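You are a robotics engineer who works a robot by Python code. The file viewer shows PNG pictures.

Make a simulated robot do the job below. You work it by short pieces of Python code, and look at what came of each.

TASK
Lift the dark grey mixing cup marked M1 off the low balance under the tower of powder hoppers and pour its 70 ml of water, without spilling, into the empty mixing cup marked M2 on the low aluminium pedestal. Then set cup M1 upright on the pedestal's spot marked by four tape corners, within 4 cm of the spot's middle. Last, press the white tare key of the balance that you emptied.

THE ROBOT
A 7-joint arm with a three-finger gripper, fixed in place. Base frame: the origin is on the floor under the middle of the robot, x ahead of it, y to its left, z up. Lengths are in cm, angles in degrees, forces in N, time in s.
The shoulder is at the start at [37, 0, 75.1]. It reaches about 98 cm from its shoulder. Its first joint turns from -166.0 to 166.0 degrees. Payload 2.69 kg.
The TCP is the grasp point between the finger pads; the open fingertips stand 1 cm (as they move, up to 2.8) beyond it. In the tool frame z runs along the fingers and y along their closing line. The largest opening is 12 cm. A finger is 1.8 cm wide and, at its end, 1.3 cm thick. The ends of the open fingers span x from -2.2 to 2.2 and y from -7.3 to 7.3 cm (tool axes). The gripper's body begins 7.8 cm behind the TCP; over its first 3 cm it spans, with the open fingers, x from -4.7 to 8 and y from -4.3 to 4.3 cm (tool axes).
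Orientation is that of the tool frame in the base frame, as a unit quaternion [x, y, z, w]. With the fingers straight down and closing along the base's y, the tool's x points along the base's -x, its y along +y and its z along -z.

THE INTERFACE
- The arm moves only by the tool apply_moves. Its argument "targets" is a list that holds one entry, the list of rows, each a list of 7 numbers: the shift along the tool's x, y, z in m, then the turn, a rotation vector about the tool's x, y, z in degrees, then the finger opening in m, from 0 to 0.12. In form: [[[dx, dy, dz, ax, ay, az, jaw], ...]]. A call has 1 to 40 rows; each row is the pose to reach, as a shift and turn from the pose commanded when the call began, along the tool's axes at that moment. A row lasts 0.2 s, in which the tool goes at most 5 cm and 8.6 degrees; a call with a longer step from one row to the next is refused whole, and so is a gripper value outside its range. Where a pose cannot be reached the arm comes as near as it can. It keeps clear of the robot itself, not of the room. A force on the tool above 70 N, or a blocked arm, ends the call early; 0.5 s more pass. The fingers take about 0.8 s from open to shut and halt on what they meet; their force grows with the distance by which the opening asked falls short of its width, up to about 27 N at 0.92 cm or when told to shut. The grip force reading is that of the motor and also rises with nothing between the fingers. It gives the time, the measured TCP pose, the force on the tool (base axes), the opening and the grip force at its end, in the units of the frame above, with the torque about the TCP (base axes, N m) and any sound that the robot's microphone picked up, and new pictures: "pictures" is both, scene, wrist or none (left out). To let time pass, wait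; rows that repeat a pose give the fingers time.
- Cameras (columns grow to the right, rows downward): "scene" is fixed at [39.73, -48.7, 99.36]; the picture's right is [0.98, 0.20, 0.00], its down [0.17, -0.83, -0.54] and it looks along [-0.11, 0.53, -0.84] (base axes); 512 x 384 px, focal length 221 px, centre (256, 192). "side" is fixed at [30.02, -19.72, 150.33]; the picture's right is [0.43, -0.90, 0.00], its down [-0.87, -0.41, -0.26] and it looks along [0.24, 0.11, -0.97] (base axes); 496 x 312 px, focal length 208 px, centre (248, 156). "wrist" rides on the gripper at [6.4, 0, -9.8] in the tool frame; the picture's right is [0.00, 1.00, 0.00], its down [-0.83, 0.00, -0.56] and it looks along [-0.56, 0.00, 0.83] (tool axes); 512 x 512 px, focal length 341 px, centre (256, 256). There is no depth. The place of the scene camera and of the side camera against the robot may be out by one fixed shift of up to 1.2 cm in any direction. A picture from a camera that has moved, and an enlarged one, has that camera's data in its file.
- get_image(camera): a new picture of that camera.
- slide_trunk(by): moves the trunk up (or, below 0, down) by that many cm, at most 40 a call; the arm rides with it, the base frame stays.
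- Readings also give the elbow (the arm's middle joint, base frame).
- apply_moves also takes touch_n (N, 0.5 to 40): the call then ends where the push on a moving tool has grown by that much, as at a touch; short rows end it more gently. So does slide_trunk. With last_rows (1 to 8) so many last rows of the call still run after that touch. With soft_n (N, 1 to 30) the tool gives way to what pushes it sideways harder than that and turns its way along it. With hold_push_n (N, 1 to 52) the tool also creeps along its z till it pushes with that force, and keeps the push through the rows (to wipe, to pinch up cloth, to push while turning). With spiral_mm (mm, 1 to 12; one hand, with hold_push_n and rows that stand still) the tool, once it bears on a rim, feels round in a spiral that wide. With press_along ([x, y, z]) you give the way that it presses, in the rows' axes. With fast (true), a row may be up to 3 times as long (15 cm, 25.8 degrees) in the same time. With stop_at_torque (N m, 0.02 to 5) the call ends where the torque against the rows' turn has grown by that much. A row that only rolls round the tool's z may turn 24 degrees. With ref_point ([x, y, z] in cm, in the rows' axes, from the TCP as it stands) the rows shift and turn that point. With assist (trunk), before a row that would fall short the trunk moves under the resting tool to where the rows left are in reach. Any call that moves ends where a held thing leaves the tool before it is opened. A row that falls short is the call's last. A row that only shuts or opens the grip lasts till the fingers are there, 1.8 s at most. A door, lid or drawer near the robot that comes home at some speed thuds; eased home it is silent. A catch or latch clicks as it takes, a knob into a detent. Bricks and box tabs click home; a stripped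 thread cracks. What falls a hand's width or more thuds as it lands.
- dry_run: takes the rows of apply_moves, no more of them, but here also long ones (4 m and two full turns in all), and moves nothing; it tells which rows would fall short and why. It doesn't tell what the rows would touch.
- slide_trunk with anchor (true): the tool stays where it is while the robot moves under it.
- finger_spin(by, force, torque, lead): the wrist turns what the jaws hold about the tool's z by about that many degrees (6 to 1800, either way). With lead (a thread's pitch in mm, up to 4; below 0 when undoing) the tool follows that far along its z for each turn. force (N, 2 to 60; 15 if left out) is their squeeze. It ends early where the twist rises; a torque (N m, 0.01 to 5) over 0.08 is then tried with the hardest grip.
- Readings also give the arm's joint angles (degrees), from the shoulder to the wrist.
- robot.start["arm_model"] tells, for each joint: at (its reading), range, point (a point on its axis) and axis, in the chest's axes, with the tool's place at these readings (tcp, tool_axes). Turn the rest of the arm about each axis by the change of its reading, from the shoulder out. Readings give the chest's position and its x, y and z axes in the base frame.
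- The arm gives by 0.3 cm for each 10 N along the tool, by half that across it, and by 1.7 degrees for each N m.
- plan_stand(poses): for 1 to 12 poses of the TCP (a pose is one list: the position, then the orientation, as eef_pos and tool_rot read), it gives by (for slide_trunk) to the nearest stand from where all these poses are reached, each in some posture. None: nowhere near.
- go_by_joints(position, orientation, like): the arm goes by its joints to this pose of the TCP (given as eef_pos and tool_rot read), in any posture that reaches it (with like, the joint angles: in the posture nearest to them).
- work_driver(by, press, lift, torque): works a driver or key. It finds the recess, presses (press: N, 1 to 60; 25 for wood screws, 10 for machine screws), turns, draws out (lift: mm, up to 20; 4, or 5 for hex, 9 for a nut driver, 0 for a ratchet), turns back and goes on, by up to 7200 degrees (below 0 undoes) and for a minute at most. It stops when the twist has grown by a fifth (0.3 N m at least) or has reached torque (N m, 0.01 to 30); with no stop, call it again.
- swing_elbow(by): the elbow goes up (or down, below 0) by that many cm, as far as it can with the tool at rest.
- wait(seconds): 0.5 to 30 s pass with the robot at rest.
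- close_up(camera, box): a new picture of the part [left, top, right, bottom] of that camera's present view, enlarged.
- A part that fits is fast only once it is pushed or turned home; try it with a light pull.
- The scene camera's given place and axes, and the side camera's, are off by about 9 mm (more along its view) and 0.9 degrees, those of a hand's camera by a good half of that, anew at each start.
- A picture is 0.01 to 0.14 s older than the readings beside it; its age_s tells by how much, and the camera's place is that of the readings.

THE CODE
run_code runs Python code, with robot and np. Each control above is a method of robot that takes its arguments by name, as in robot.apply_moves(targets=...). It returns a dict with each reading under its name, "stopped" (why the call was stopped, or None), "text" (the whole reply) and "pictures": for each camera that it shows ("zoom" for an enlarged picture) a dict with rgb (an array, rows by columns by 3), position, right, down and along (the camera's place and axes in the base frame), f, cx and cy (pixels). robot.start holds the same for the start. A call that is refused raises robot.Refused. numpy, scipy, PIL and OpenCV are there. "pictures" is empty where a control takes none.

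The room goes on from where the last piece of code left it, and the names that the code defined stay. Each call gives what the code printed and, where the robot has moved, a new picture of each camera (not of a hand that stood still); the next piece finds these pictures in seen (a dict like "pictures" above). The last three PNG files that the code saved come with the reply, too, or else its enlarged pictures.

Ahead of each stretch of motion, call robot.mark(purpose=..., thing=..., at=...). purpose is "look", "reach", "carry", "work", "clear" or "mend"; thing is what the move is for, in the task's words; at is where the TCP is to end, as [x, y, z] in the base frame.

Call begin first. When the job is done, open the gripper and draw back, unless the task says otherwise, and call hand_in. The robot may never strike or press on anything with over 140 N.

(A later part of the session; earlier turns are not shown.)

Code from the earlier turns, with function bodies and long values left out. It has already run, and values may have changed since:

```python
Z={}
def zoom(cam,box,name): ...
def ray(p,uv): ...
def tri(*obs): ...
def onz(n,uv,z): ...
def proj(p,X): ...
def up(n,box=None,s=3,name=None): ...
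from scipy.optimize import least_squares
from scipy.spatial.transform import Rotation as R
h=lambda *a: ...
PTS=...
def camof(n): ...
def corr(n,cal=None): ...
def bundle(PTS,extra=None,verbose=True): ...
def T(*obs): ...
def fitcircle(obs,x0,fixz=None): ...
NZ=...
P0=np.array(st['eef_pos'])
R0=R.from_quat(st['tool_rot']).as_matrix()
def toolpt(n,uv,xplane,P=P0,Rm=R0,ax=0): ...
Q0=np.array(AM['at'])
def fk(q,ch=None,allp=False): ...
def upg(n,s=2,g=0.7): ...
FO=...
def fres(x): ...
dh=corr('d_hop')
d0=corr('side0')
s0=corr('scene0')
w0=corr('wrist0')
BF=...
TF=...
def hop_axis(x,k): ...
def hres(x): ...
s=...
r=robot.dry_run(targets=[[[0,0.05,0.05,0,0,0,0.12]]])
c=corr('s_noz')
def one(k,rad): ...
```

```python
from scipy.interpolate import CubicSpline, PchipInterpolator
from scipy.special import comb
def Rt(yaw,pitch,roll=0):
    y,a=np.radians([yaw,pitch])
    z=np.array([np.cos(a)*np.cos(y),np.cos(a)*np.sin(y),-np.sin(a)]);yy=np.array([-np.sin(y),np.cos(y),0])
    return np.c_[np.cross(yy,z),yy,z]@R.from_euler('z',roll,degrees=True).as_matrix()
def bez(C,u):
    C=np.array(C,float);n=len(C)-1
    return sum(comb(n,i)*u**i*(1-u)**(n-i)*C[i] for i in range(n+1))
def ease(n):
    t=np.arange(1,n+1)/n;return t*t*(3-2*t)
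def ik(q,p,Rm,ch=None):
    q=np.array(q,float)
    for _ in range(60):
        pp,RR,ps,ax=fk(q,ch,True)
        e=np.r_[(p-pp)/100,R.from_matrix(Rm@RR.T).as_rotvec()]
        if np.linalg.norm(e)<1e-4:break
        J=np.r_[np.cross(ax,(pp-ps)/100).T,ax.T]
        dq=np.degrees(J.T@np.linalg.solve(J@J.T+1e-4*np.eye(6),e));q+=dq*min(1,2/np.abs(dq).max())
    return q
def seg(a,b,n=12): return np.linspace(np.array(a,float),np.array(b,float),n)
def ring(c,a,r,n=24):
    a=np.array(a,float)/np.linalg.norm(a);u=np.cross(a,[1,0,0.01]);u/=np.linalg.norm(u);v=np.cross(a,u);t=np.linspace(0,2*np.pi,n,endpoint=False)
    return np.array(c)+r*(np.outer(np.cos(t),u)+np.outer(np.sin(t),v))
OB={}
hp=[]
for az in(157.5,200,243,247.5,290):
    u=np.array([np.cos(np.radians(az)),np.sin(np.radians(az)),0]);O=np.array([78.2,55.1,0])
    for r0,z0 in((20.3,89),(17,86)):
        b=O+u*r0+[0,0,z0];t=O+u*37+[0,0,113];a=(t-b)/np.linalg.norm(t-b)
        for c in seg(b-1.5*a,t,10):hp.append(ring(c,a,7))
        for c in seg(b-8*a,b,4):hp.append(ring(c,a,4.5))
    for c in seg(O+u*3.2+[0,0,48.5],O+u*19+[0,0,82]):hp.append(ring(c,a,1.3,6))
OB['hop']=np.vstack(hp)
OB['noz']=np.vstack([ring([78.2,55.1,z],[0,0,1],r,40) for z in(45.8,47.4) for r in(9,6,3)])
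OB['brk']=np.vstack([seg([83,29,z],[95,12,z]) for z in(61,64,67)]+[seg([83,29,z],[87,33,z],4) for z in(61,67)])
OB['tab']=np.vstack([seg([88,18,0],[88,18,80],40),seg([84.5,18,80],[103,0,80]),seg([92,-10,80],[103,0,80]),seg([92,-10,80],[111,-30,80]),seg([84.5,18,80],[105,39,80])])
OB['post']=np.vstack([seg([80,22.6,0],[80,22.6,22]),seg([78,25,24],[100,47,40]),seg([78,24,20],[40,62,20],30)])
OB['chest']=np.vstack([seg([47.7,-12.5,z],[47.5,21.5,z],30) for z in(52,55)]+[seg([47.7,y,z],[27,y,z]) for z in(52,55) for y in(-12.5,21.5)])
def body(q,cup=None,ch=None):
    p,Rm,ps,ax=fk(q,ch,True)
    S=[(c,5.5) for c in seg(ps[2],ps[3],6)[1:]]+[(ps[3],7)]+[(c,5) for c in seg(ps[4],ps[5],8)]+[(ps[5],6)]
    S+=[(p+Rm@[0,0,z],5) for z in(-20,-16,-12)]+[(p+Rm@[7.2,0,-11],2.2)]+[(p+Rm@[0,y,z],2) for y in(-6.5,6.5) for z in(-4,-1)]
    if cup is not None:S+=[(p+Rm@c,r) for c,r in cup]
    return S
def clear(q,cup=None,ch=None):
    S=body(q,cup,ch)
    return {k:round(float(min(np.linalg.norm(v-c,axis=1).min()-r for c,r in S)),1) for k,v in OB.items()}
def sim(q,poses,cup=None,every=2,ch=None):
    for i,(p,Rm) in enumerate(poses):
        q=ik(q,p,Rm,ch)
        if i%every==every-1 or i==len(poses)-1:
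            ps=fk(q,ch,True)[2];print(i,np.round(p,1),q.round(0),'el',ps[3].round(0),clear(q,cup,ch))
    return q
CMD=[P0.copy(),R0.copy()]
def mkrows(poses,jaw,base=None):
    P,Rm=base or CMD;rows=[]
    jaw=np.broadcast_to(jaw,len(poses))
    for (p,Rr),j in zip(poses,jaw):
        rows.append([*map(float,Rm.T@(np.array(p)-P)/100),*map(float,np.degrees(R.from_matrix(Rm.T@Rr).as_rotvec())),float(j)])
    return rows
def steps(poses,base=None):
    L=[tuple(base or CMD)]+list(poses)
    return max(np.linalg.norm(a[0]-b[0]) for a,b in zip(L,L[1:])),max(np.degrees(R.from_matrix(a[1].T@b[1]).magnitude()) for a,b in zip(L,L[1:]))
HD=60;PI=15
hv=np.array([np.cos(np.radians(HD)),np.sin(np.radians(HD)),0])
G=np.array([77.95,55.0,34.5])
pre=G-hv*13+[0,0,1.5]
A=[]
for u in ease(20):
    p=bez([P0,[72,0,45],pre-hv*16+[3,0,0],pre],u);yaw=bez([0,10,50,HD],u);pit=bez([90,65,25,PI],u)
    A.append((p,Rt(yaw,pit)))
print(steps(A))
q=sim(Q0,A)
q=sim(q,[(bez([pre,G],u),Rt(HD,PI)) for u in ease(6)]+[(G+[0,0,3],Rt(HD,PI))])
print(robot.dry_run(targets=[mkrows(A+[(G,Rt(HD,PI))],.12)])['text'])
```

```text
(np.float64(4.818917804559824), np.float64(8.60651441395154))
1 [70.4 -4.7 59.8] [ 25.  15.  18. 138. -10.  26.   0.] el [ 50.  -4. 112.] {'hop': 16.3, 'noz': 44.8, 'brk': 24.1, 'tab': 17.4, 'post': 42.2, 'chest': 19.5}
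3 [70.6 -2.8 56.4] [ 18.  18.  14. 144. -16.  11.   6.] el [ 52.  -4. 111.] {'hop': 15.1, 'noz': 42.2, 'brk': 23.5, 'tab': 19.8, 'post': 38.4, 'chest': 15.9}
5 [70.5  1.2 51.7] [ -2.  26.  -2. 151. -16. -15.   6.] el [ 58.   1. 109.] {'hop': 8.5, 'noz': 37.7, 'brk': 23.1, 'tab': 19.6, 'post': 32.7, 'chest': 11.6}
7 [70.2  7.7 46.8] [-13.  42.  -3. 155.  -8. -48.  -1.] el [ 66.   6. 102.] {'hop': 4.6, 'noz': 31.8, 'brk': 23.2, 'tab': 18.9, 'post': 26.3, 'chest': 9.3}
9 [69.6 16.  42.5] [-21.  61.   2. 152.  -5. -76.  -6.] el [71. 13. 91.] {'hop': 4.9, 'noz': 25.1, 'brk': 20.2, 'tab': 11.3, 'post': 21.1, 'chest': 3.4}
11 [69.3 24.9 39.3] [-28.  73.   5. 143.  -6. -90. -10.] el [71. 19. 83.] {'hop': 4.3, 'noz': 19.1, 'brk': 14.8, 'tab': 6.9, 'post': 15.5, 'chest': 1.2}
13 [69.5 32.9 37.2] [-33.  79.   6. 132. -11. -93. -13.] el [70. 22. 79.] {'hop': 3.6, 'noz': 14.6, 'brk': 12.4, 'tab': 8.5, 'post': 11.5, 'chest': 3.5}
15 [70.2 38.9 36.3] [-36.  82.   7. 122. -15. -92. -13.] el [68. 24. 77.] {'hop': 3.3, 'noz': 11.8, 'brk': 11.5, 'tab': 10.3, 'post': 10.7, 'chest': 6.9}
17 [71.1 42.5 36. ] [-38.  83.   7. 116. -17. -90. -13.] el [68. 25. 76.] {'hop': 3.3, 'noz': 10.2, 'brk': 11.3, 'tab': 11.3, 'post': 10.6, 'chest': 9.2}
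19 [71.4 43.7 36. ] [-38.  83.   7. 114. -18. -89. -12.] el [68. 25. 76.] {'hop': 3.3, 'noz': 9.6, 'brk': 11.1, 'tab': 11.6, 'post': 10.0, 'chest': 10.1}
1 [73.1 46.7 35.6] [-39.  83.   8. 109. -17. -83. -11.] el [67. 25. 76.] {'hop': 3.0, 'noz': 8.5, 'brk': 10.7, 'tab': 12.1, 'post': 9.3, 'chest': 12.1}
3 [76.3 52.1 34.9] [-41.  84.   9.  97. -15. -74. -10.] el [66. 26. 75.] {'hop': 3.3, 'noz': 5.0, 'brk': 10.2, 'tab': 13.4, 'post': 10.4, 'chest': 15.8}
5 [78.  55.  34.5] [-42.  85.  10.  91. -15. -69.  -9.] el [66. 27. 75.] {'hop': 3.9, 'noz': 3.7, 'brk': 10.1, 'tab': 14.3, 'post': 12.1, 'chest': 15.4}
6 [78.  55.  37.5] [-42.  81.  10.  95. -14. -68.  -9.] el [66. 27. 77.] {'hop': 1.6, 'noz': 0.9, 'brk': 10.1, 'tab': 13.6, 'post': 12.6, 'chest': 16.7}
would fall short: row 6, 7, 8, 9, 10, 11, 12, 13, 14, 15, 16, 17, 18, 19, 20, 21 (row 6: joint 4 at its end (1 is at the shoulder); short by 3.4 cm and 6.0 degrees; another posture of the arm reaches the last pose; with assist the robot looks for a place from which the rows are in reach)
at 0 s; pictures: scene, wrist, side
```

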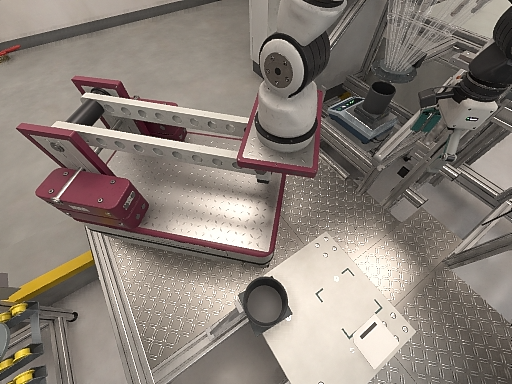

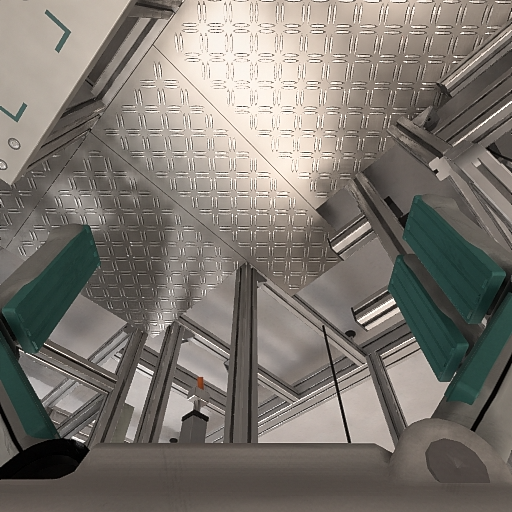

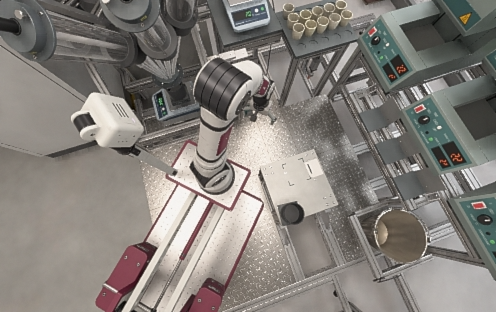

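```python
def circ3(pts,rad,inits):
    rs=[ray(corr(n),h(*uv)) for n,uv in pts];out=[]
    o=rs[0][0];dm=np.mean([d for _,d in rs],0)
    for az,t in inits:
        def res(x):
            a=np.array([x[3],x[4],1]);a/=np.linalg.norm(a)
            return [(np.linalg.norm(o+d*(((x[:3]-o)@a)/(d@a))-x[:3])-rad) for _,d in rs]
        s=least_squares(res,np.r_[o+dm*85,np.tan(np.radians(t))*np.cos(np.radians(az)),np.tan(np.radians(t))*np.sin(np.radians(az))])
        d=s.x[:2]-[78.2,55.1]
        out.append(tuple(np.round([np.hypot(*d),np.degrees(np.arctan2(d[1],d[0]))%360,s.x[2],np.degrees(np.arctan(np.hypot(*s.x[3:]))),np.degrees(np.arctan2(s.x[4],s.x[3]))%360,np.std(s.fun)*10],1).tolist()))
    return out
for rad in(6.5,7,7.5):
    for k in range(3): print(rad,'B',k,circ3(BF[k],rad,[([202,247,292][k],25)]))
    for k in range(2): print(rad,'T',k,circ3(TF[k],rad,[([202,247,292][k],25)]))
def swivel(q,ang,ch=None):
    p,Rm=fk(q,ch);q=np.array(q,float)
    def sw(q):
        ps=fk(q,ch,True)[2];a=ps[5]-ps[1];a/=np.linalg.norm(a);u=np.array([0,0,1.])-a*a[2];u/=np.linalg.norm(u);v=np.cross(a,u);e=ps[3]-ps[1]
        return np.degrees(np.arctan2(e@v,e@u))
    for a in np.linspace(sw(q),ang,8)[1:]:
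        def res(x):
            pp,RR=fk(x,ch);return np.r_[pp-p,np.degrees(R.from_matrix(Rm@RR.T).as_rotvec()),sw(x)-a]
        q=least_squares(res,q).x
    return q
qg=ik([-42,85,10,91,-15,-69,-9],G+[0,0,2],Rt(HD,PI))
for a in(0,15,30,45):
    q=swivel(qg,a);print(a,q.round(0),fk(q,None,True)[2][3],clear(q))
```

```text
6.5 B 0 [(27.6, 217.5, 98.3, 66.2, 275.7, 0.4)]
6.5 B 1 [(23.8, 244.8, 91.7, 28.1, 228.7, 0.2)]
6.5 B 2 [(22.0, 281.2, 91.0, 24.0, 265.8, 0.4)]
6.5 T 0 [(40.9, 209.1, 117.9, 42.5, 192.7, 0.6)]
6.5 T 1 [(32.5, 238.6, 111.4, 25.3, 241.1, 0.1)]
7 B 0 [(23.4, 212.0, 94.3, 66.2, 275.7, 0.4)]
7 B 1 [(18.9, 247.5, 87.2, 28.1, 228.7, 0.2)]
7 B 2 [(19.4, 295.4, 86.4, 24.0, 265.8, 0.4)]
7 T 0 [(38.1, 204.2, 115.4, 42.5, 192.7, 0.6)]
7 T 1 [(28.2, 238.9, 108.4, 25.3, 241.1, 0.1)]
7.5 B 0 [(19.5, 204.0, 90.3, 66.2, 275.7, 0.4)]
7.5 B 1 [(14.1, 252.2, 82.7, 28.1, 228.7, 0.2)]
7.5 B 2 [(18.2, 312.6, 81.8, 24.0, 265.8, 0.5)]
7.5 T 0 [(35.7, 198.7, 112.9, 42.5, 192.7, 0.7)]
7.5 T 1 [(23.8, 239.4, 105.4, 25.3, 241.1, 0.1)]
0 [-50.  82.  -0.  94. -10. -70.   1.] [62.3  30.2  76.95] {'hop': 1.3, 'noz': 1.8, 'brk': 13.2, 'tab': 18.5, 'post': 12.4, 'chest': 16.4}
15 [-40.  83.  12.  94. -16. -68. -11.] [66.79 25.81 76.28] {'hop': 2.8, 'noz': 1.8, 'brk': 9.4, 'tab': 12.7, 'post': 12.4, 'chest': 16.2}
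30 [-30.  86.  24.  94. -20. -64. -23.] [70.37 20.99 74.3 ] {'hop': 6.2, 'noz': 1.8, 'brk': 6.8, 'tab': 8.5, 'post': 12.4, 'chest': 15.6}
45 [-21.  91.  35.  94. -24. -60. -35.] [72.78 16.07 71.16] {'hop': 6.2, 'noz': 1.8, 'brk': 6.4, 'tab': 7.8, 'post': 12.4, 'chest': 14.4}
at 0 s; pictures: none, as the robot has not moved
```

```python
pre=G-hv*15+[0,0,2.5]
qpre=swivel(ik(swivel(qg,30),pre,Rt(HD,PI+3)),24)
print(qpre.round(1))
for u in np.linspace(0,1,11):
    q=Q0+(qpre-Q0)*u;p,Rm,ps,_=fk(q,None,True)
    dl=pre-P0;t=np.clip((p-P0)@dl/(dl@dl),0,1)
    print(round(u,1),p.round(1),'dev',np.linalg.norm(P0+t*dl-p).round(1),'z',Rm[:,2].round(2),'el',ps[3].round(0),clear(q))
q=sim(qpre,[(bez([pre,G],u),Rt(HD,PI)) for u in ease(6)]+[(G+[0,0,2.5],Rt(HD,PI))])
print('--- rows')
W0=P0-23.5*R0[:,2];W1=pre-23.5*Rt(HD,PI+3)[:,2]
A=[]
for u in ease(24):
    w=bez([W0,[69,-4,62],[62,6,46],W1],u);Rm=Rt(bez([0,15,55,HD],u),bez([90,80,35,PI+3],u))
    A.append((w+23.5*Rm[:,2],Rm))
print(steps(A));q=sim(Q0,A)
print(robot.dry_run(targets=[mkrows(A+[(G,Rt(HD,PI))],.12)])['text'])
```

```text
[-25.9  82.6  17.1 119.2 -23.1 -83.3 -25.2]
0.0 [70.2 -5.2 61.5] dev 0.3 z [ 0. -0. -1.] el [ 49.  -4. 113.] {'hop': 16.3, 'noz': 45.8, 'brk': 24.5, 'tab': 16.9, 'post': 43.8, 'chest': 21.0}
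0.1 [75.  -1.7 58.2] dev 4.9 z [ 0.12  0.04 -0.99] el [ 53.  -5. 111.] {'hop': 15.3, 'noz': 41.3, 'brk': 19.5, 'tab': 15.1, 'post': 39.0, 'chest': 21.0}
0.2 [79.1  2.9 55.1] dev 9.0 z [ 0.22  0.11 -0.97] el [ 58.  -4. 109.] {'hop': 13.4, 'noz': 36.2, 'brk': 15.1, 'tab': 12.3, 'post': 33.9, 'chest': 21.8}
0.3 [82.   8.2 52.1] dev 11.9 z [ 0.31  0.2  -0.93] el [ 62.  -3. 106.] {'hop': 11.8, 'noz': 30.8, 'brk': 12.0, 'tab': 7.9, 'post': 28.6, 'chest': 23.1}
0.4 [83.8 14.  49.2] dev 13.6 z [ 0.38  0.3  -0.87] el [ 65.  -1. 102.] {'hop': 10.8, 'noz': 25.2, 'brk': 8.9, 'tab': 6.1, 'post': 23.4, 'chest': 24.4}
0.5 [84.4 19.9 46.6] dev 14.1 z [ 0.43  0.41 -0.8 ] el [69.  1. 99.] {'hop': 10.7, 'noz': 19.6, 'brk': 7.2, 'tab': 1.5, 'post': 18.8, 'chest': 22.6}
0.6 [83.7 25.8 44.2] dev 13.3 z [ 0.47  0.51 -0.72] el [71.  4. 95.] {'hop': 10.4, 'noz': 14.2, 'brk': 7.5, 'tab': 0.0, 'post': 15.4, 'chest': 19.8}
0.7 [81.8 31.1 42.1] dev 11.4 z [ 0.48  0.61 -0.63] el [72.  8. 91.] {'hop': 10.0, 'noz': 9.9, 'brk': 9.4, 'tab': 5.3, 'post': 12.2, 'chest': 16.9}
0.8 [78.8 35.8 40.1] dev 8.4 z [ 0.49  0.7  -0.53] el [73. 11. 86.] {'hop': 9.3, 'noz': 7.4, 'brk': 11.6, 'tab': 7.4, 'post': 8.9, 'chest': 13.7}
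0.9 [75.  39.5 38.5] dev 4.5 z [ 0.48  0.77 -0.42] el [73. 15. 81.] {'hop': 8.6, 'noz': 7.7, 'brk': 10.4, 'tab': 5.0, 'post': 9.0, 'chest': 10.3}
1.0 [70.4 42.  37. ] dev 0.0 z [ 0.48  0.82 -0.31] el [72. 18. 77.] {'hop': 8.0, 'noz': 9.9, 'brk': 10.4, 'tab': 6.0, 'post': 11.7, 'chest': 7.9}
1 [72.4 45.4 36.4] [-27.  85.  18. 112. -23. -81. -24.] el [71. 19. 75.] {'hop': 7.9, 'noz': 8.4, 'brk': 9.3, 'tab': 6.9, 'post': 10.1, 'chest': 10.9}
3 [76.  51.6 35.1] [-30.  86.  20.  99. -21. -71. -21.] el [70. 21. 74.] {'hop': 7.2, 'noz': 5.1, 'brk': 7.7, 'tab': 8.7, 'post': 10.4, 'chest': 15.5}
5 [78.  55.  34.5] [-32.  88.  21.  91. -20. -65. -20.] el [69. 22. 73.] {'hop': 7.3, 'noz': 3.7, 'brk': 7.4, 'tab': 10.1, 'post': 12.1, 'chest': 14.9}
6 [78. 55. 37.] [-32.  85.  22.  94. -19. -65. -21.] el [70. 22. 75.] {'hop': 5.7, 'noz': 1.4, 'brk': 7.2, 'tab': 9.0, 'post': 12.5, 'chest': 16.0}
--- rows
(np.float64(4.067002981561103), np.float64(7.1829186759097565))
1 [70.5 -5.1 59.9] [ 25.  15.  18. 137. -10.  28.  -0.] el [ 50.  -5. 112.] {'hop': 16.6, 'noz': 45.2, 'brk': 24.3, 'tab': 16.6, 'post': 42.4, 'chest': 19.9}
3 [71.  -4.7 56.3] [ 22.  20.  15. 139. -15.  19.   2.] el [ 53.  -5. 111.] {'hop': 15.8, 'noz': 43.9, 'brk': 24.0, 'tab': 16.7, 'post': 39.2, 'chest': 17.5}
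5 [72.1 -3.6 51.2] [ 14.  28.   8. 140. -21.   5.   5.] el [ 58.  -5. 108.] {'hop': 13.6, 'noz': 42.0, 'brk': 23.8, 'tab': 18.1, 'post': 34.6, 'chest': 15.1}
7 [73.7 -1.  45.7] [  4.  39.  -1. 141. -22. -14.   2.] el [ 65.  -2. 103.] {'hop': 10.9, 'noz': 39.3, 'brk': 22.9, 'tab': 18.7, 'post': 28.8, 'chest': 14.6}
9 [75.2  3.5 40.7] [ -2.  50.  -3. 140. -20. -34.  -4.] el [70.  1. 97.] {'hop': 11.7, 'noz': 35.4, 'brk': 22.2, 'tab': 16.0, 'post': 22.3, 'chest': 14.7}
11 [76.1 10.1 37. ] [ -7.  61.  -1. 138. -20. -51. -10.] el [73.  4. 91.] {'hop': 12.9, 'noz': 30.4, 'brk': 20.2, 'tab': 13.1, 'post': 16.0, 'chest': 11.8}
13 [75.7 17.9 35.1] [-11.  70.   3. 134. -21. -65. -16.] el [74.  8. 85.] {'hop': 13.1, 'noz': 24.7, 'brk': 16.2, 'tab': 8.0, 'post': 12.1, 'chest': 10.0}
15 [74.3 25.7 34.6] [-16.  76.   7. 130. -23. -74. -20.] el [74. 11. 81.] {'hop': 12.2, 'noz': 19.3, 'brk': 13.5, 'tab': 5.4, 'post': 9.6, 'chest': 8.9}
17 [72.7 32.4 35.1] [-20.  79.  11. 126. -24. -80. -22.] el [74. 14. 79.] {'hop': 10.8, 'noz': 15.1, 'brk': 12.0, 'tab': 4.6, 'post': 7.8, 'chest': 8.5}
19 [71.4 37.6 36. ] [-23.  81.  14. 123. -24. -82. -24.] el [73. 16. 77.] {'hop': 9.3, 'noz': 12.3, 'brk': 11.1, 'tab': 5.1, 'post': 9.3, 'chest': 8.3}
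21 [70.7 40.9 36.7] [-25.  82.  16. 120. -23. -83. -25.] el [72. 18. 77.] {'hop': 8.2, 'noz': 10.6, 'brk': 10.6, 'tab': 5.8, 'post': 11.1, 'chest': 8.0}
23 [70.4 42.  37. ] [-26.  82.  17. 119. -23. -83. -25.] el [72. 18. 77.] {'hop': 7.8, 'noz': 9.9, 'brk': 10.4, 'tab': 6.1, 'post': 11.7, 'chest': 7.9}
every row is in reach
at 0 s; pictures: scene, wrist, side
```

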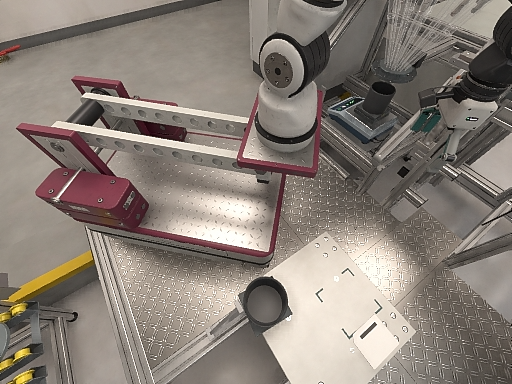

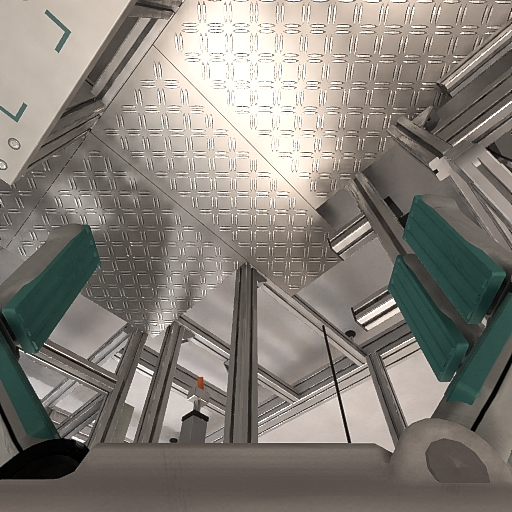

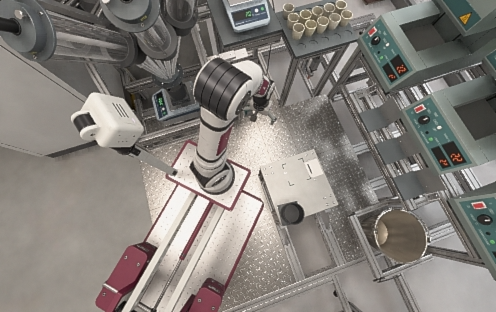

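```python
def line_from(n1,pts1,n2,pts2):
    o2,a=ray(corr(n2),h(*pts2[0]));_,b=ray(corr(n2),h(*pts2[1]));nn=np.cross(a,b)
    for uv in pts1:
        o,d=ray(corr(n1),h(*uv));print((o+d*(((o2-o)@nn)/(d@nn))).round(1))
line_from('s_fr',[(537,403),(750,195),(940,10)],'d_hop2',[(838,545),(752,255)])
print(tri((corr('s_fr'),h(558,410)),(w0,h(950,327))))
print(tri((corr('s_fr'),h(537,403)),(w0,h(950,285))))
# carry simulation
cupS=[(Rt(0,PI).T@np.array([0,0,z]),r) for z,r in((0,5.6),(-6,8.3))]
G1=G+[0,0,2];G2=G1-hv*17+[0,0,1]
q=sim(swivel(qg,28),[(bez([G1,G2],u),Rt(HD,PI)) for u in ease(6)],cupS,3)
Wa=G2-23.5*Rt(HD,PI)[:,2]
PH=-125
Pp=np.array([40,-41.6,47])+9*np.array([-np.sin(np.radians(PH)),np.cos(np.radians(PH)),0])
Wb=Pp-23.5*Rt(PH,PI)[:,2];print(Wa,Wb,Pp)
C=[]
for u in ease(36):
    w=bez([Wa,[52,9,44],[60,-5,46],[66,-18,53],Wb],u);Rm=Rt(bez([HD,HD-10,-45,-95,PH],u),PI);C.append((w+23.5*Rm[:,2],Rm))
print(steps(C,(G2,Rt(HD,PI))));q=sim(q,C,cupS)
```

```text
[78.5 28.5 23.1]
[89.5 38.6 40.2]
[97.6 46.  52.7]
(array([78.24, 23.54, 27.39]), [0.19, 0.19])
(array([74.55, 20.18, 31.15]), [0.17, 0.17])
2 [73.7 47.6 37. ] [-27.  84.  20. 109. -22. -77. -24.] el [71. 19. 76.] {'hop': 6.1, 'noz': 3.2, 'brk': 8.6, 'tab': 6.8, 'post': 9.3, 'chest': 12.3}
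5 [69.4 40.3 37.5] [-24.  85.  17. 121. -27. -89. -27.] el [73. 17. 75.] {'hop': 9.8, 'noz': 6.1, 'brk': 10.5, 'tab': 5.9, 'post': 4.5, 'chest': 7.4}
[58.1  20.62 43.58] [ 60.39 -28.17  53.08] [ 47.37 -46.76  47.  ]
(np.float64(5.946506201443745), np.float64(9.93501331342215))
1 [69.4 39.8 37.5] [-24.  85.  17. 122. -27. -90. -27.] el [73. 17. 75.] {'hop': 10.0, 'noz': 6.4, 'brk': 10.5, 'tab': 5.8, 'post': 4.3, 'chest': 7.3}
3 [69.4 38.3 37.6] [-23.  85.  16. 123. -27. -92. -28.] el [73. 16. 75.] {'hop': 10.8, 'noz': 7.4, 'brk': 10.5, 'tab': 5.8, 'post': 3.9, 'chest': 6.9}
5 [69.9 35.6 37.7] [-20.  86.  15. 126. -26. -95. -28.] el [74. 15. 74.] {'hop': 12.3, 'noz': 9.1, 'brk': 10.6, 'tab': 5.7, 'post': 3.7, 'chest': 6.3}
7 [71.5 31.4 37.9] [ -17.   87.   14.  128.  -24. -100.  -28.] el [74. 12. 74.] {'hop': 14.8, 'noz': 12.0, 'brk': 11.0, 'tab': 6.1, 'post': 3.2, 'chest': 5.8}
9 [74.1 25.3 38.2] [ -11.   87.   13.  131.  -21. -105.  -27.] el [75.  8. 73.] {'hop': 18.6, 'noz': 16.8, 'brk': 12.1, 'tab': 7.4, 'post': 0.8, 'chest': 5.5}
11 [77.2 17.  38.7] [  -2.   88.   13.  133.  -17. -110.  -24.] el [76.  3. 73.] {'hop': 23.7, 'noz': 22.8, 'brk': 14.6, 'tab': 2.6, 'post': 3.6, 'chest': 5.3}
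13 [79.6  6.5 39.5] [   8.   87.   12.  134.  -11. -113.  -20.] el [76. -5. 74.] {'hop': 29.0, 'noz': 31.8, 'brk': 19.1, 'tab': 5.9, 'post': 11.4, 'chest': 5.4}
15 [80.3 -5.2 40.4] [  20.   85.   13.  135.   -3. -114.  -16.] el [ 74. -13.  75.] {'hop': 32.3, 'noz': 42.3, 'brk': 25.0, 'tab': 11.7, 'post': 22.1, 'chest': 5.9}
17 [ 78.6 -16.7  41.5] [  32.   82.   15.  135.    6. -113.  -11.] el [ 71. -20.  77.] {'hop': 34.8, 'noz': 47.6, 'brk': 30.4, 'tab': 16.7, 'post': 33.3, 'chest': 6.5}
19 [ 74.7 -26.6  42.6] [  43.   80.   18.  134.   16. -110.   -8.] el [ 66. -26.  79.] {'hop': 36.9, 'noz': 51.3, 'brk': 35.9, 'tab': 23.1, 'post': 39.4, 'chest': 7.3}
21 [ 69.6 -34.1  43.8] [  52.   77.   21.  132.   27. -108.   -7.] el [ 62. -30.  80.] {'hop': 38.4, 'noz': 55.0, 'brk': 37.1, 'tab': 29.0, 'post': 42.7, 'chest': 8.1}
23 [ 64.3 -39.2  44.9] [  59.   75.   24.  130.   36. -107.   -6.] el [ 58. -33.  82.] {'hop': 39.6, 'noz': 58.6, 'brk': 38.6, 'tab': 32.2, 'post': 45.9, 'chest': 9.1}
25 [ 59.4 -42.4  45.8] [  65.   74.   26.  128.   45. -106.   -5.] el [ 55. -34.  83.] {'hop': 40.3, 'noz': 61.8, 'brk': 40.5, 'tab': 34.3, 'post': 48.8, 'chest': 10.5}
27 [ 55.3 -44.4  46.4] [  69.   73.   27.  126.   51. -105.   -5.] el [ 52. -35.  84.] {'hop': 40.9, 'noz': 64.7, 'brk': 42.5, 'tab': 36.0, 'post': 51.5, 'chest': 11.8}
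29 [ 51.9 -45.6  46.8] [  73.   72.   28.  124.   55. -104.   -4.] el [ 50. -36.  84.] {'hop': 41.4, 'noz': 67.0, 'brk': 44.5, 'tab': 37.4, 'post': 53.6, 'chest': 12.8}
31 [ 49.5 -46.3  46.9] [  75.   72.   28.  123.   58. -104.   -4.] el [ 49. -37.  84.] {'hop': 41.7, 'noz': 68.8, 'brk': 46.1, 'tab': 38.3, 'post': 55.3, 'chest': 13.6}
33 [ 47.9 -46.6  47. ] [  77.   72.   28.  122.   60. -103.   -4.] el [ 48. -37.  84.] {'hop': 41.9, 'noz': 69.9, 'brk': 47.2, 'tab': 39.0, 'post': 56.3, 'chest': 14.0}
35 [ 47.4 -46.8  47. ] [  77.   72.   28.  122.   60. -103.   -4.] el [ 47. -37.  84.] {'hop': 42.0, 'noz': 70.3, 'brk': 47.6, 'tab': 39.3, 'post': 56.6, 'chest': 14.2}
at 0 s; pictures: none, as the robot has not moved
```

```python
a=np.array([23,23.5,27.]);OB['brace']=np.vstack([ring(c,a,2.8,10) for c in seg([77,22.5,26.5],[100,46,53.5],24)])
A=[]
for u in ease(22):
    w=bez([W0,[68,-5,65],[58,4,53],W1],u);Rm=Rt(bez([0,25,60,HD],u),bez([90,80,32,PI+3],u))
    A.append((w+23.5*Rm[:,2],Rm))
print(steps(A));q=sim(Q0,A)
print(robot.dry_run(targets=[mkrows(A+[(G,Rt(HD,PI))],.12)])['text'])
```

```text
(np.float64(4.408602121470895), np.float64(7.864373176405262))
1 [70.4 -5.1 59.8] [ 25.  15.  18. 137. -10.  28.  -1.] el [ 50.  -5. 112.] {'hop': 16.6, 'noz': 45.3, 'brk': 24.4, 'tab': 16.7, 'post': 42.4, 'chest': 19.8, 'brace': 35.7}
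3 [70.9 -4.8 56.2] [ 23.  20.  16. 139. -15.  18.  -1.] el [ 53.  -6. 111.] {'hop': 16.1, 'noz': 44.1, 'brk': 24.5, 'tab': 17.1, 'post': 39.4, 'chest': 17.3, 'brace': 32.9}
5 [71.9 -3.3 51.4] [ 16.  28.   9. 142. -22.   2.  -1.] el [ 58.  -5. 108.] {'hop': 14.2, 'noz': 42.0, 'brk': 24.4, 'tab': 18.9, 'post': 34.8, 'chest': 14.7, 'brace': 28.4}
7 [73.1  0.3 46.5] [  7.  38.   2. 144. -23. -19.  -6.] el [ 64.  -3. 104.] {'hop': 11.9, 'noz': 38.7, 'brk': 23.4, 'tab': 19.5, 'post': 29.1, 'chest': 13.9, 'brace': 22.8}
9 [73.8  6.4 42.5] [  2.  49.   2. 145. -23. -40. -14.] el [69. -1. 98.] {'hop': 12.9, 'noz': 33.5, 'brk': 22.5, 'tab': 17.4, 'post': 23.0, 'chest': 12.8, 'brace': 16.7}
11 [73.4 14.5 39.9] [ -3.  61.   5. 143. -24. -59. -21.] el [73.  2. 91.] {'hop': 14.4, 'noz': 27.2, 'brk': 21.7, 'tab': 11.7, 'post': 18.3, 'chest': 9.0, 'brace': 12.1}
13 [72.2 23.  38.7] [ -8.  70.  10. 139. -25. -72. -26.] el [75.  6. 85.] {'hop': 14.6, 'noz': 20.9, 'brk': 17.2, 'tab': 9.2, 'post': 14.7, 'chest': 7.1, 'brace': 7.6}
15 [70.9 30.7 38.1] [-13.  77.  14. 133. -26. -78. -29.] el [75. 10. 81.] {'hop': 13.6, 'noz': 15.9, 'brk': 14.0, 'tab': 5.8, 'post': 11.5, 'chest': 6.3, 'brace': 4.2}
17 [70.3 36.7 37.7] [-17.  81.  18. 127. -26. -81. -30.] el [74. 13. 78.] {'hop': 12.4, 'noz': 12.4, 'brk': 12.2, 'tab': 4.8, 'post': 11.0, 'chest': 6.8, 'brace': 5.1}
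19 [70.3 40.6 37.2] [-20.  83.  21. 121. -26. -81. -31.] el [74. 15. 76.] {'hop': 11.6, 'noz': 10.6, 'brk': 11.1, 'tab': 5.1, 'post': 11.5, 'chest': 7.5, 'brace': 6.5}
21 [70.4 42.  37. ] [-21.  84.  21. 119. -25. -81. -31.] el [73. 15. 75.] {'hop': 11.2, 'noz': 9.9, 'brk': 10.7, 'tab': 5.3, 'post': 11.7, 'chest': 7.9, 'brace': 7.2}
every row is in reach
at 0 s; pictures: scene, wrist, side
```

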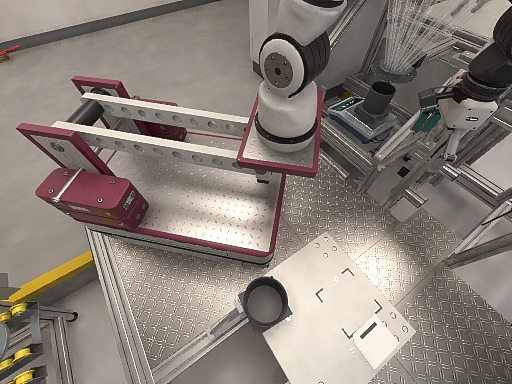

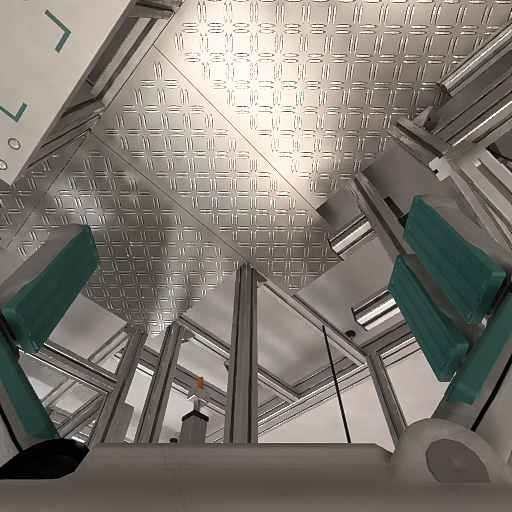

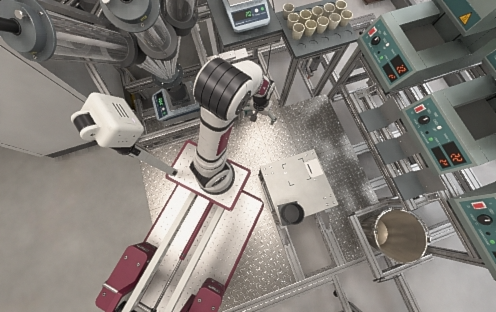

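```python
def pathA(u):
    w=bez([W0,[68,-5,65],[58,4,53],W1],u);Rm=Rt(bez([0,25,60,HD],u),bez([90,80,32,PI+3],u));return (w+23.5*Rm[:,2],Rm)
def go(poses,jaw,**kw):
    global LAST,CMD
    r=robot.apply_moves(targets=[mkrows(poses,jaw)],**kw);LAST=r
    pm=np.array(r['eef_pos']);Rm=R.from_quat(r['tool_rot']).as_matrix()
    if r['stopped']: CMD=[pm,Rm]
    else: CMD=[np.array(poses[-1][0]),np.array(poses[-1][1])]
    print(r['text']);print('stopped',r['stopped'],'err',pm-poses[-1][0],np.degrees(R.from_matrix(Rm@poses[-1][1].T).as_rotvec()))
    return r
robot.mark(purpose='reach',thing='mixing cup M1',at=G.tolist())
A1=[pathA(0.58*u) for u in ease(14)];print(steps(A1))
qs=sim(Q0,A1,every=99)
r=go(A1,.12)
```

```text
(np.float64(3.3614005461109957), np.float64(7.032412546146502))
13 [73.3 15.2 39.8] [ -3.  61.   6. 143. -24. -60. -21.] el [73.  3. 91.] {'hop': 14.5, 'noz': 26.6, 'brk': 21.3, 'tab': 11.2, 'post': 18.0, 'chest': 8.8, 'brace': 11.9}
t: 3.8
eef_pos: [73.31, 15.46, 39.81]
tool_rot: [-0.354, 0.865, 0.135, 0.328]
force: [0.7, -0.1, -0.2]
moment: [-0.01, 0.01, 0.01]
opening: 12.0
grasp_force: 0.1
joint angles: [-3.4, 60.9, 5.8, 143.4, -23.4, -60.2, -21.4]
elbow: [73.24, 2.53, 90.62]
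joints allow a turn about the tool's z of: [310.0, -250.0]
trunk travel left (down, up): [-4.8, 53.8]
chest position: [37.1, 0.05, 75.0]
chest axes: [[1.0, 0.0, -0.0014], [0.0, 1.0, -0.0003], [0.0014, 0.0003, 1.0]]
stopped None err [-0.01  0.24  0.03] [-0.04  0.15 -0.27]
at 4 s; pictures: scene, wrist, side
```

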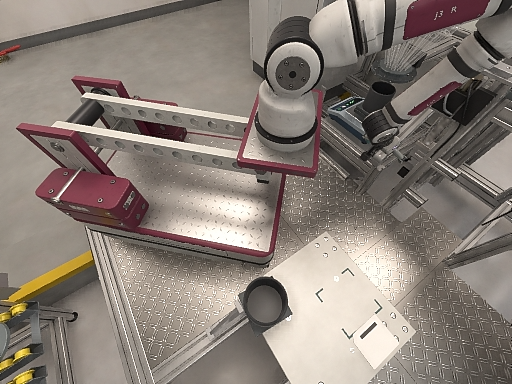

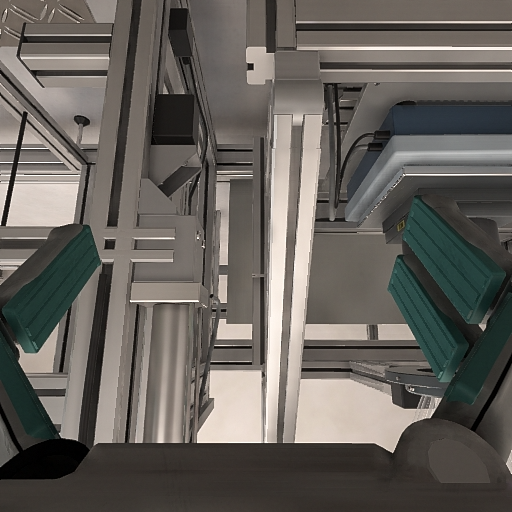

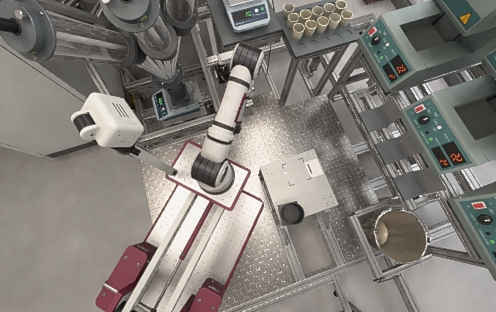

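```python
def zoom(cam,box,name):
    p=robot.close_up(camera=cam,box=box)['pictures']['zoom'];Z[name]=p;return p
Z['wrist1']=seen['wrist'];Z['side1']=seen['side'];Z['scene1']=seen['scene']
zoom('wrist',[230,20,512,302],'w1_a');zoom('side',[170,55,260,130],'d1_a');zoom('wrist',[320,310,470,460],'w1_b')
upg('w1_a',g=.8);upg('d1_a',g=.8);upg('w1_b',g=.8)
```

```text
at 4 s; pictures: w1_a_up.png, d1_a_up.png, w1_b_up.png
```

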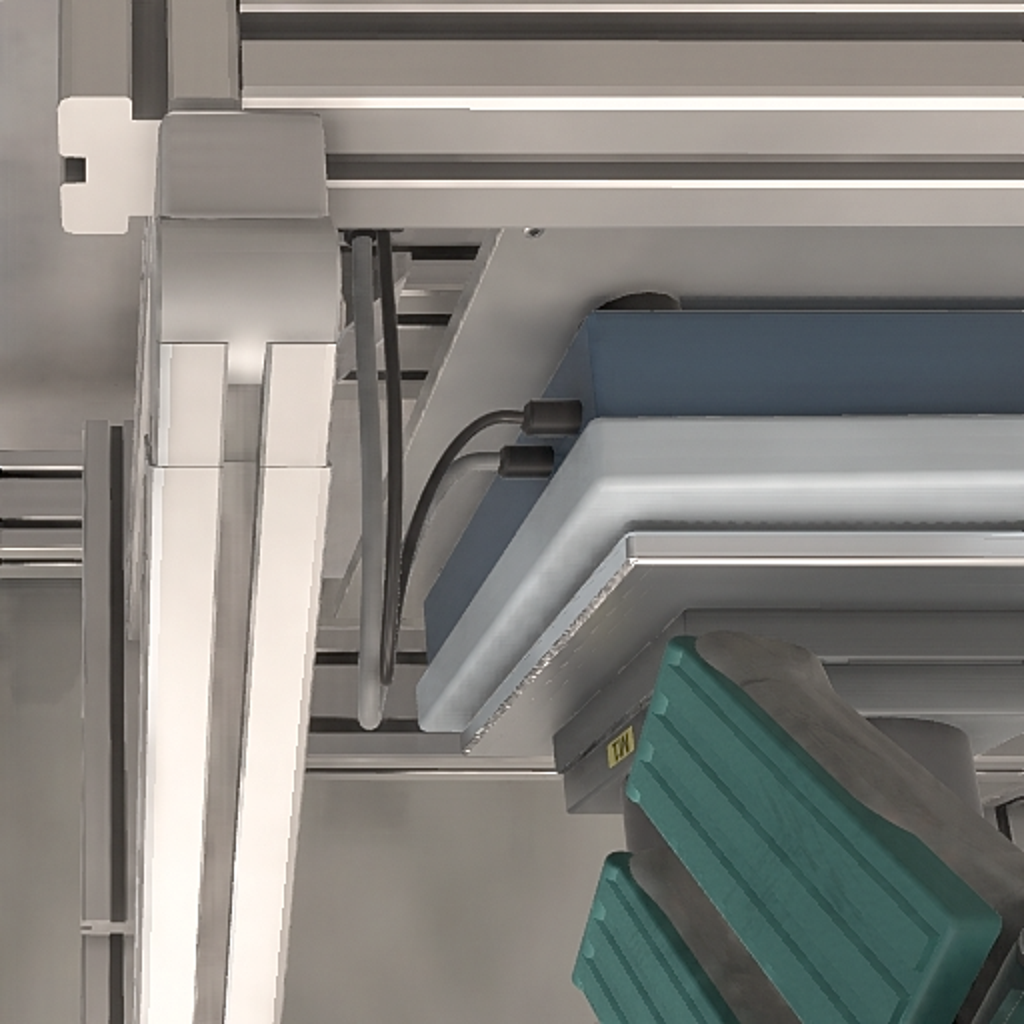

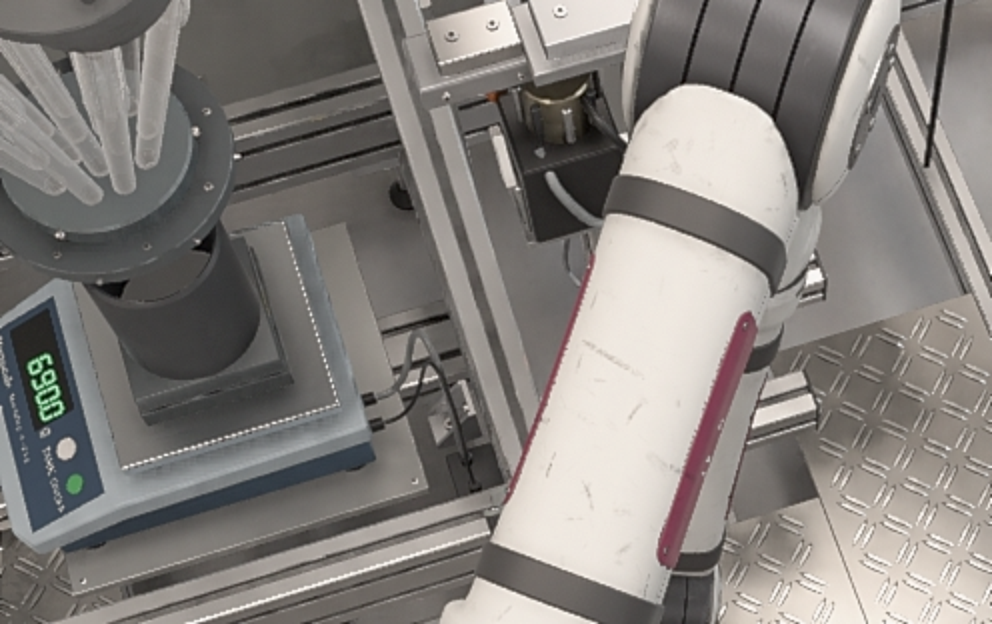

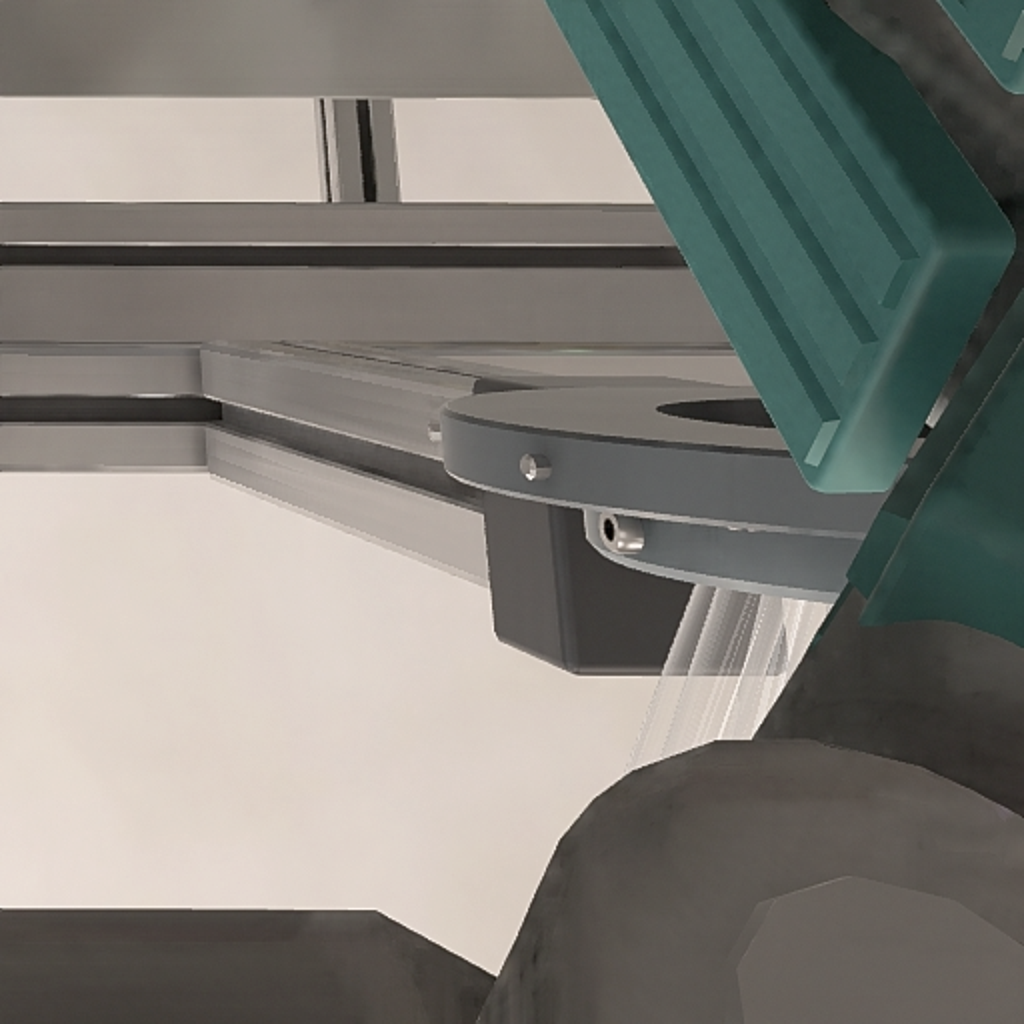

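```python
PTS['p1']=('pan',[('s_cup',h(95,521)),('d_cup',h(423,497))])
PTS['p2']=('pan',[('s_hand',h(91,472)),('d_cup',h(739,404)),('w1_a',h(634,561))])
PTS['p3']=('pan',[('s_cup',h(757,598)),('d_cup',h(659,139)),('w1_a',h(466,754))])
PTS['scr']=(None,[('s_hand',h(45,606)),('d1_a',h(414,481)),('w1_a',h(533,232))])
PTS['lab']=(None,[('s_cup',h(578,579)),('w1_a',h(621,747))])
PTS['seatb']=('pan',[('s_cup',h(448,696)),('w1_a',h(686,608))])
for i,(a,b) in enumerate(NZ):
    PTS['n%d'%i]=('nt' if i<5 else 'ns',[('s_noz',h(*a)),('d_noz',h(*b))]+([('w1_b',h(528,467))] if i==6 else []))
PTS['nb']=(None,[('s_noz',h(587,449)),('d_noz',h(558,154)),('w1_b',h(608,528))])
PTS['br1']=(None,[('s_fr',h(558,412)),('w1_a',h(246,345)),('wrist0',h(950,325))])
def fextra(cal,zz,X):
    # root facets + tip grooves: solve pad geometry linearly for each camera guess
    r=[];cs={n:corr(n,cal) for n in('w_fl','w_fr')}
    for tip in(0,1):
        A_=[];b_=[];zs=[]
        for n,uv,fi,k,sy,t in FO:
            if t!=tip:continue
            o,d=ray(cs[n],h(*uv));o=R0.T@(o-P0);d=R0.T@d;P=o+d*(sy*(6.03 if not tip else 6.06)-o[1])/d[1]
            A_.append([fi,k]);b_.append(P[0]);zs.append(P[2])
        A_=np.array(A_);b_=np.array(b_);m=b_.mean();c=np.linalg.lstsq(A_,b_-m,rcond=None)[0]
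        sg=.015 if not tip else .04
        r+=list((b_-m-A_@c)/sg)+list((np.array(zs)-np.mean(zs))/sg)+[m/(.04 if not tip else .1)]
        if tip:r.append((np.mean(zs)-0.85)/.2)
    return r
cal,zz,X=bundle(PTS,fextra)
```

```text
cost 24.628030232720803 227
s [-0.22  0.36  0.71  0.21 -0.51  0.53] [0.34 0.34 0.4  0.14 0.13 0.13]
d [-0.32  0.1   0.28 -0.17 -0.33 -0.96] [0.45 0.46 0.64 0.2  0.19 0.11]
w [ 0.34 -0.23 -0.82  0.03  0.23 -0.04] [0.03 0.1  0.13 0.13 0.11 0.05]
{'ns': np.float64(46.62223979864958), 'nt': np.float64(47.29152472383028), 'pan': np.float64(24.626377934802612), 'ped': np.float64(25.836665275637298)} {'ns': np.float64(0.14952638703435756), 'nt': np.float64(0.15741436200398554), 'pan': np.float64(0.23046594041985513), 'ped': np.float64(0.37911205289317573)}
c1 [ 56.56 -14.12  25.84] [0.11 0.13 0.38] [[0.7, 0.2], [-0.5, 0.6]]
c2 [ 81.84 -39.35  25.81] [0.18 0.28 0.38] [[-0.0, -0.7], [0.0, -0.1], [-0.5, 0.3]]
A1 [ 56.61 -17.08  25.83] [0.11 0.14 0.38] [[0.2, -0.2], [0.1, 0.3]]
A2 [ 59.44 -19.9   25.84] [0.11 0.15 0.38] [[0.0, -0.1], [0.1, 0.1]]
A3 [ 53.78 -19.91  25.84] [0.12 0.15 0.38] [[-0.2, 0.3], [-0.2, -0.2]]
A4 [ 56.61 -22.73  25.84] [0.12 0.16 0.38] [[-0.1, 0.0], [0.0, -0.1]]
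W [ 60.14 -29.53  25.83] [0.12 0.2  0.38] [[-0.0, -0.3], [0.3, 0.1]]
t1 [ 63.65 -25.5   25.84] [0.1  0.17 0.38] [[-0.6, 0.2], [-0.4, -0.6], [-0.1, 0.1]]
t2 [ 53.98 -35.25  25.84] [0.14 0.24 0.38] [[-0.1, 0.0], [0.0, -0.1]]
t3 [ 73.42 -35.18  25.82] [0.14 0.24 0.38] [[0.1, -0.0], [-0.4, -0.5], [-0.3, -0.1]]
t4 [ 63.72 -44.88  25.84] [0.13 0.31 0.38] [[-0.2, -0.1], [0.2, -0.2]]
B1 [ 76.07 -36.58  25.86] [0.15 0.25 0.38] [[-0.0, 0.4], [0.4, 0.3], [0.5, -0.1]]
B2 [ 78.9  -39.38  25.86] [0.17 0.28 0.38] [[0.2, 0.4], [-0.1, 0.4], [0.3, -0.1]]
tare [64.42 61.87 22.44] [0.15 0.5  0.29] [[0.1, 0.0], [-0.0, 0.1]]
green [62.07 59.64 22.27] [0.14 0.48 0.29] [[-0.1, -0.0], [0.1, -0.2]]
p1 [64.18 55.52 24.62] [0.13 0.44 0.23] [[-0.0, -0.3], [0.3, 0.1]]
p2 [76.86 42.77 24.64] [0.15 0.34 0.23] [[0.6, -0.4], [-0.1, 0.0], [-0.0, -0.5]]
p3 [89.46 55.41 24.62] [0.25 0.43 0.23] [[-0.2, -0.0], [-0.3, 0.3], [-0.5, 0.2]]
scr [76.87 37.9  15.8 ] [0.2  0.43 0.41] [[0.8, 0.3], [0.3, -0.5], [0.5, -0.2]]
lab [81.16 51.46 27.36] [0.21 0.48 0.25] [[0.1, 0.0], [0.1, -0.0]]
seatb [77.07 47.3  24.62] [0.17 0.4  0.23] [[-2.0, -0.2], [-1.2, 0.5]]
n0 [72.89 49.23 47.29] [0.14 0.34 0.16] [[0.2, 0.1], [-0.3, 0.3]]
n1 [78.81 47.94 47.28] [0.16 0.33 0.16] [[0.0, -0.3], [0.2, 0.1]]
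n2 [83.88 51.15 47.28] [0.19 0.35 0.16] [[0.1, -0.2], [0.0, 0.2]]
n3 [69.67 54.4  47.29] [0.14 0.38 0.16] [[-0.1, 0.0], [0.1, -0.2]]
n4 [70.94 60.3  47.3 ] [0.15 0.42 0.16] [[-0.1, 0.3], [-0.2, -0.2]]
n5 [75.   46.73 46.63] [0.14 0.31 0.15] [[-0.2, 0.2], [-0.0, -0.3]]
n6 [82.08 47.81 46.6 ] [0.16 0.3  0.15] [[-0.2, -1.3], [1.4, 0.1], [-0.0, -0.1]]
n7 [69.45 51.14 46.62] [0.13 0.35 0.15] [[0.6, 0.0], [-0.4, 0.9]]
n8 [68.52 58.08 46.64] [0.13 0.4  0.16] [[-0.1, 0.5], [-0.3, -0.3]]
nb [81.95 50.54 47.77] [0.16 0.31 0.15] [[0.5, 0.6], [-0.1, -0.2], [0.3, 0.0]]
br1 [78.13 25.42 25.68] [0.2  0.28 0.24] [[0.2, 1.0], [-0.0, 0.1], [0.5, -0.3]]
at 4 s; pictures: none, as the robot has not moved
```

```python
CAL=cal
print('M1 rim inner',fitcircle([('s_cup',[(444,215),(735,265),(560,158),(640,318),(500,282),(670,190),(470,175),(700,307)]),('d_cup',[(460,256),(520,235),(553,190),(410,245)])],[78,55,38,5]))
print('M1 foot',fitcircle([('s_cup',[(316,465),(350,518),(420,555),(510,570),(580,556)]),('d_cup',[(520,367),(590,338),(622,285),(460,350)])],[78,55,28,5]))
for k in('hop','noz','brk','tab'):OB[k]=OB[k]+[-1,.35,0]
G=np.array([76.9,55.4,34.5])
pre2=G-hv*11+[0,0,1.0];W2=pre2-23.5*Rt(HD,PI)[:,2]
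u0=.58;Wc=CMD[0]-23.5*CMD[1][:,2];y0=bez([0,25,60,HD],u0);p0=bez([90,80,32,PI+3],u0)
A2=[]
for u in ease(13):
    w=bez([Wc,[58.5,13,49],[58,20.5,43],W2],u);Rm=Rt(bez([y0,55,HD,HD],u),bez([p0,32,PI+1,PI],u));A2.append((w+23.5*Rm[:,2],Rm))
print(steps(A2));qs=sim(LAST['joint angles'],A2)
print(robot.dry_run(targets=[mkrows(A2,.12)])['text'])
ok=True;q=LAST['joint angles']
for p,Rm in A2:
    q=ik(q,p,Rm);ok&=min(clear(q).values())>3
if ok: r=go(A2,.12)
```

```text
M1 rim inner (array([76.81, 55.03, 38.63,  4.85]), np.float64(0.15))
M1 foot (array([76.94, 55.48, 28.39,  5.53]), np.float64(0.09))
(np.float64(3.9381584470982194), np.float64(5.2143629665354645))
1 [72.9 17.9 39.1] [ -5.  65.   7. 142. -23. -64. -23.] el [74.  4. 88.] {'hop': 15.1, 'noz': 24.6, 'brk': 19.1, 'tab': 9.3, 'post': 17.1, 'chest': 8.0, 'brace': 11.3}
3 [71.9 24.4 37.8] [-10.  72.  11. 138. -22. -73. -26.] el [75.  7. 84.] {'hop': 14.7, 'noz': 19.9, 'brk': 15.5, 'tab': 7.5, 'post': 13.2, 'chest': 6.6, 'brace': 6.1}
5 [70.9 32.1 36.8] [-15.  79.  16. 130. -23. -80. -29.] el [75. 11. 79.] {'hop': 13.7, 'noz': 15.0, 'brk': 12.6, 'tab': 4.5, 'post': 10.1, 'chest': 6.3, 'brace': 3.1}
7 [70.4 38.7 36.2] [-19.  84.  19. 122. -25. -82. -30.] el [74. 14. 76.] {'hop': 12.5, 'noz': 11.6, 'brk': 10.6, 'tab': 4.4, 'post': 10.4, 'chest': 7.6, 'brace': 5.2}
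9 [70.7 43.3 35.8] [-22.  87.  21. 115. -25. -82. -30.] el [73. 16. 74.] {'hop': 11.6, 'noz': 9.9, 'brk': 9.5, 'tab': 5.5, 'post': 10.4, 'chest': 9.2, 'brace': 7.3}
11 [71.3 45.6 35.6] [-24.  88.  22. 112. -25. -80. -29.] el [72. 17. 73.] {'hop': 11.1, 'noz': 9.2, 'brk': 9.0, 'tab': 6.1, 'post': 9.4, 'chest': 10.6, 'brace': 8.3}
12 [71.4 45.9 35.5] [-24.  88.  23. 111. -25. -80. -29.] el [72. 17. 73.] {'hop': 11.0, 'noz': 9.1, 'brk': 8.9, 'tab': 6.1, 'post': 9.3, 'chest': 10.8, 'brace': 8.4}
every row is in reach
t: 6.7
eef_pos: [71.52, 45.91, 35.67]
tool_rot: [-0.395, 0.688, 0.302, 0.528]
force: [-0.2, 0.3, -0.2]
moment: [0.0, 0.01, 0.01]
opening: 12.0
grasp_force: 0.2
joint angles: [-23.9, 87.1, 22.8, 111.7, -24.3, -79.9, -29.4]
elbow: [72.45, 17.33, 73.59]
joints allow a turn about the tool's z of: [250.0, -220.0]
trunk travel left (down, up): [-4.8, 53.8]
chest position: [37.01, 0.11, 74.87]
chest axes: [[1.0, 0.0, -0.0014], [0.0, 1.0, -0.0009], [0.0014, 0.0009, 1.0]]
stopped None err [0.12 0.04 0.17] [-0.08 -0.06 -0.35]
at 7 s; pictures: scene, wrist, side
```

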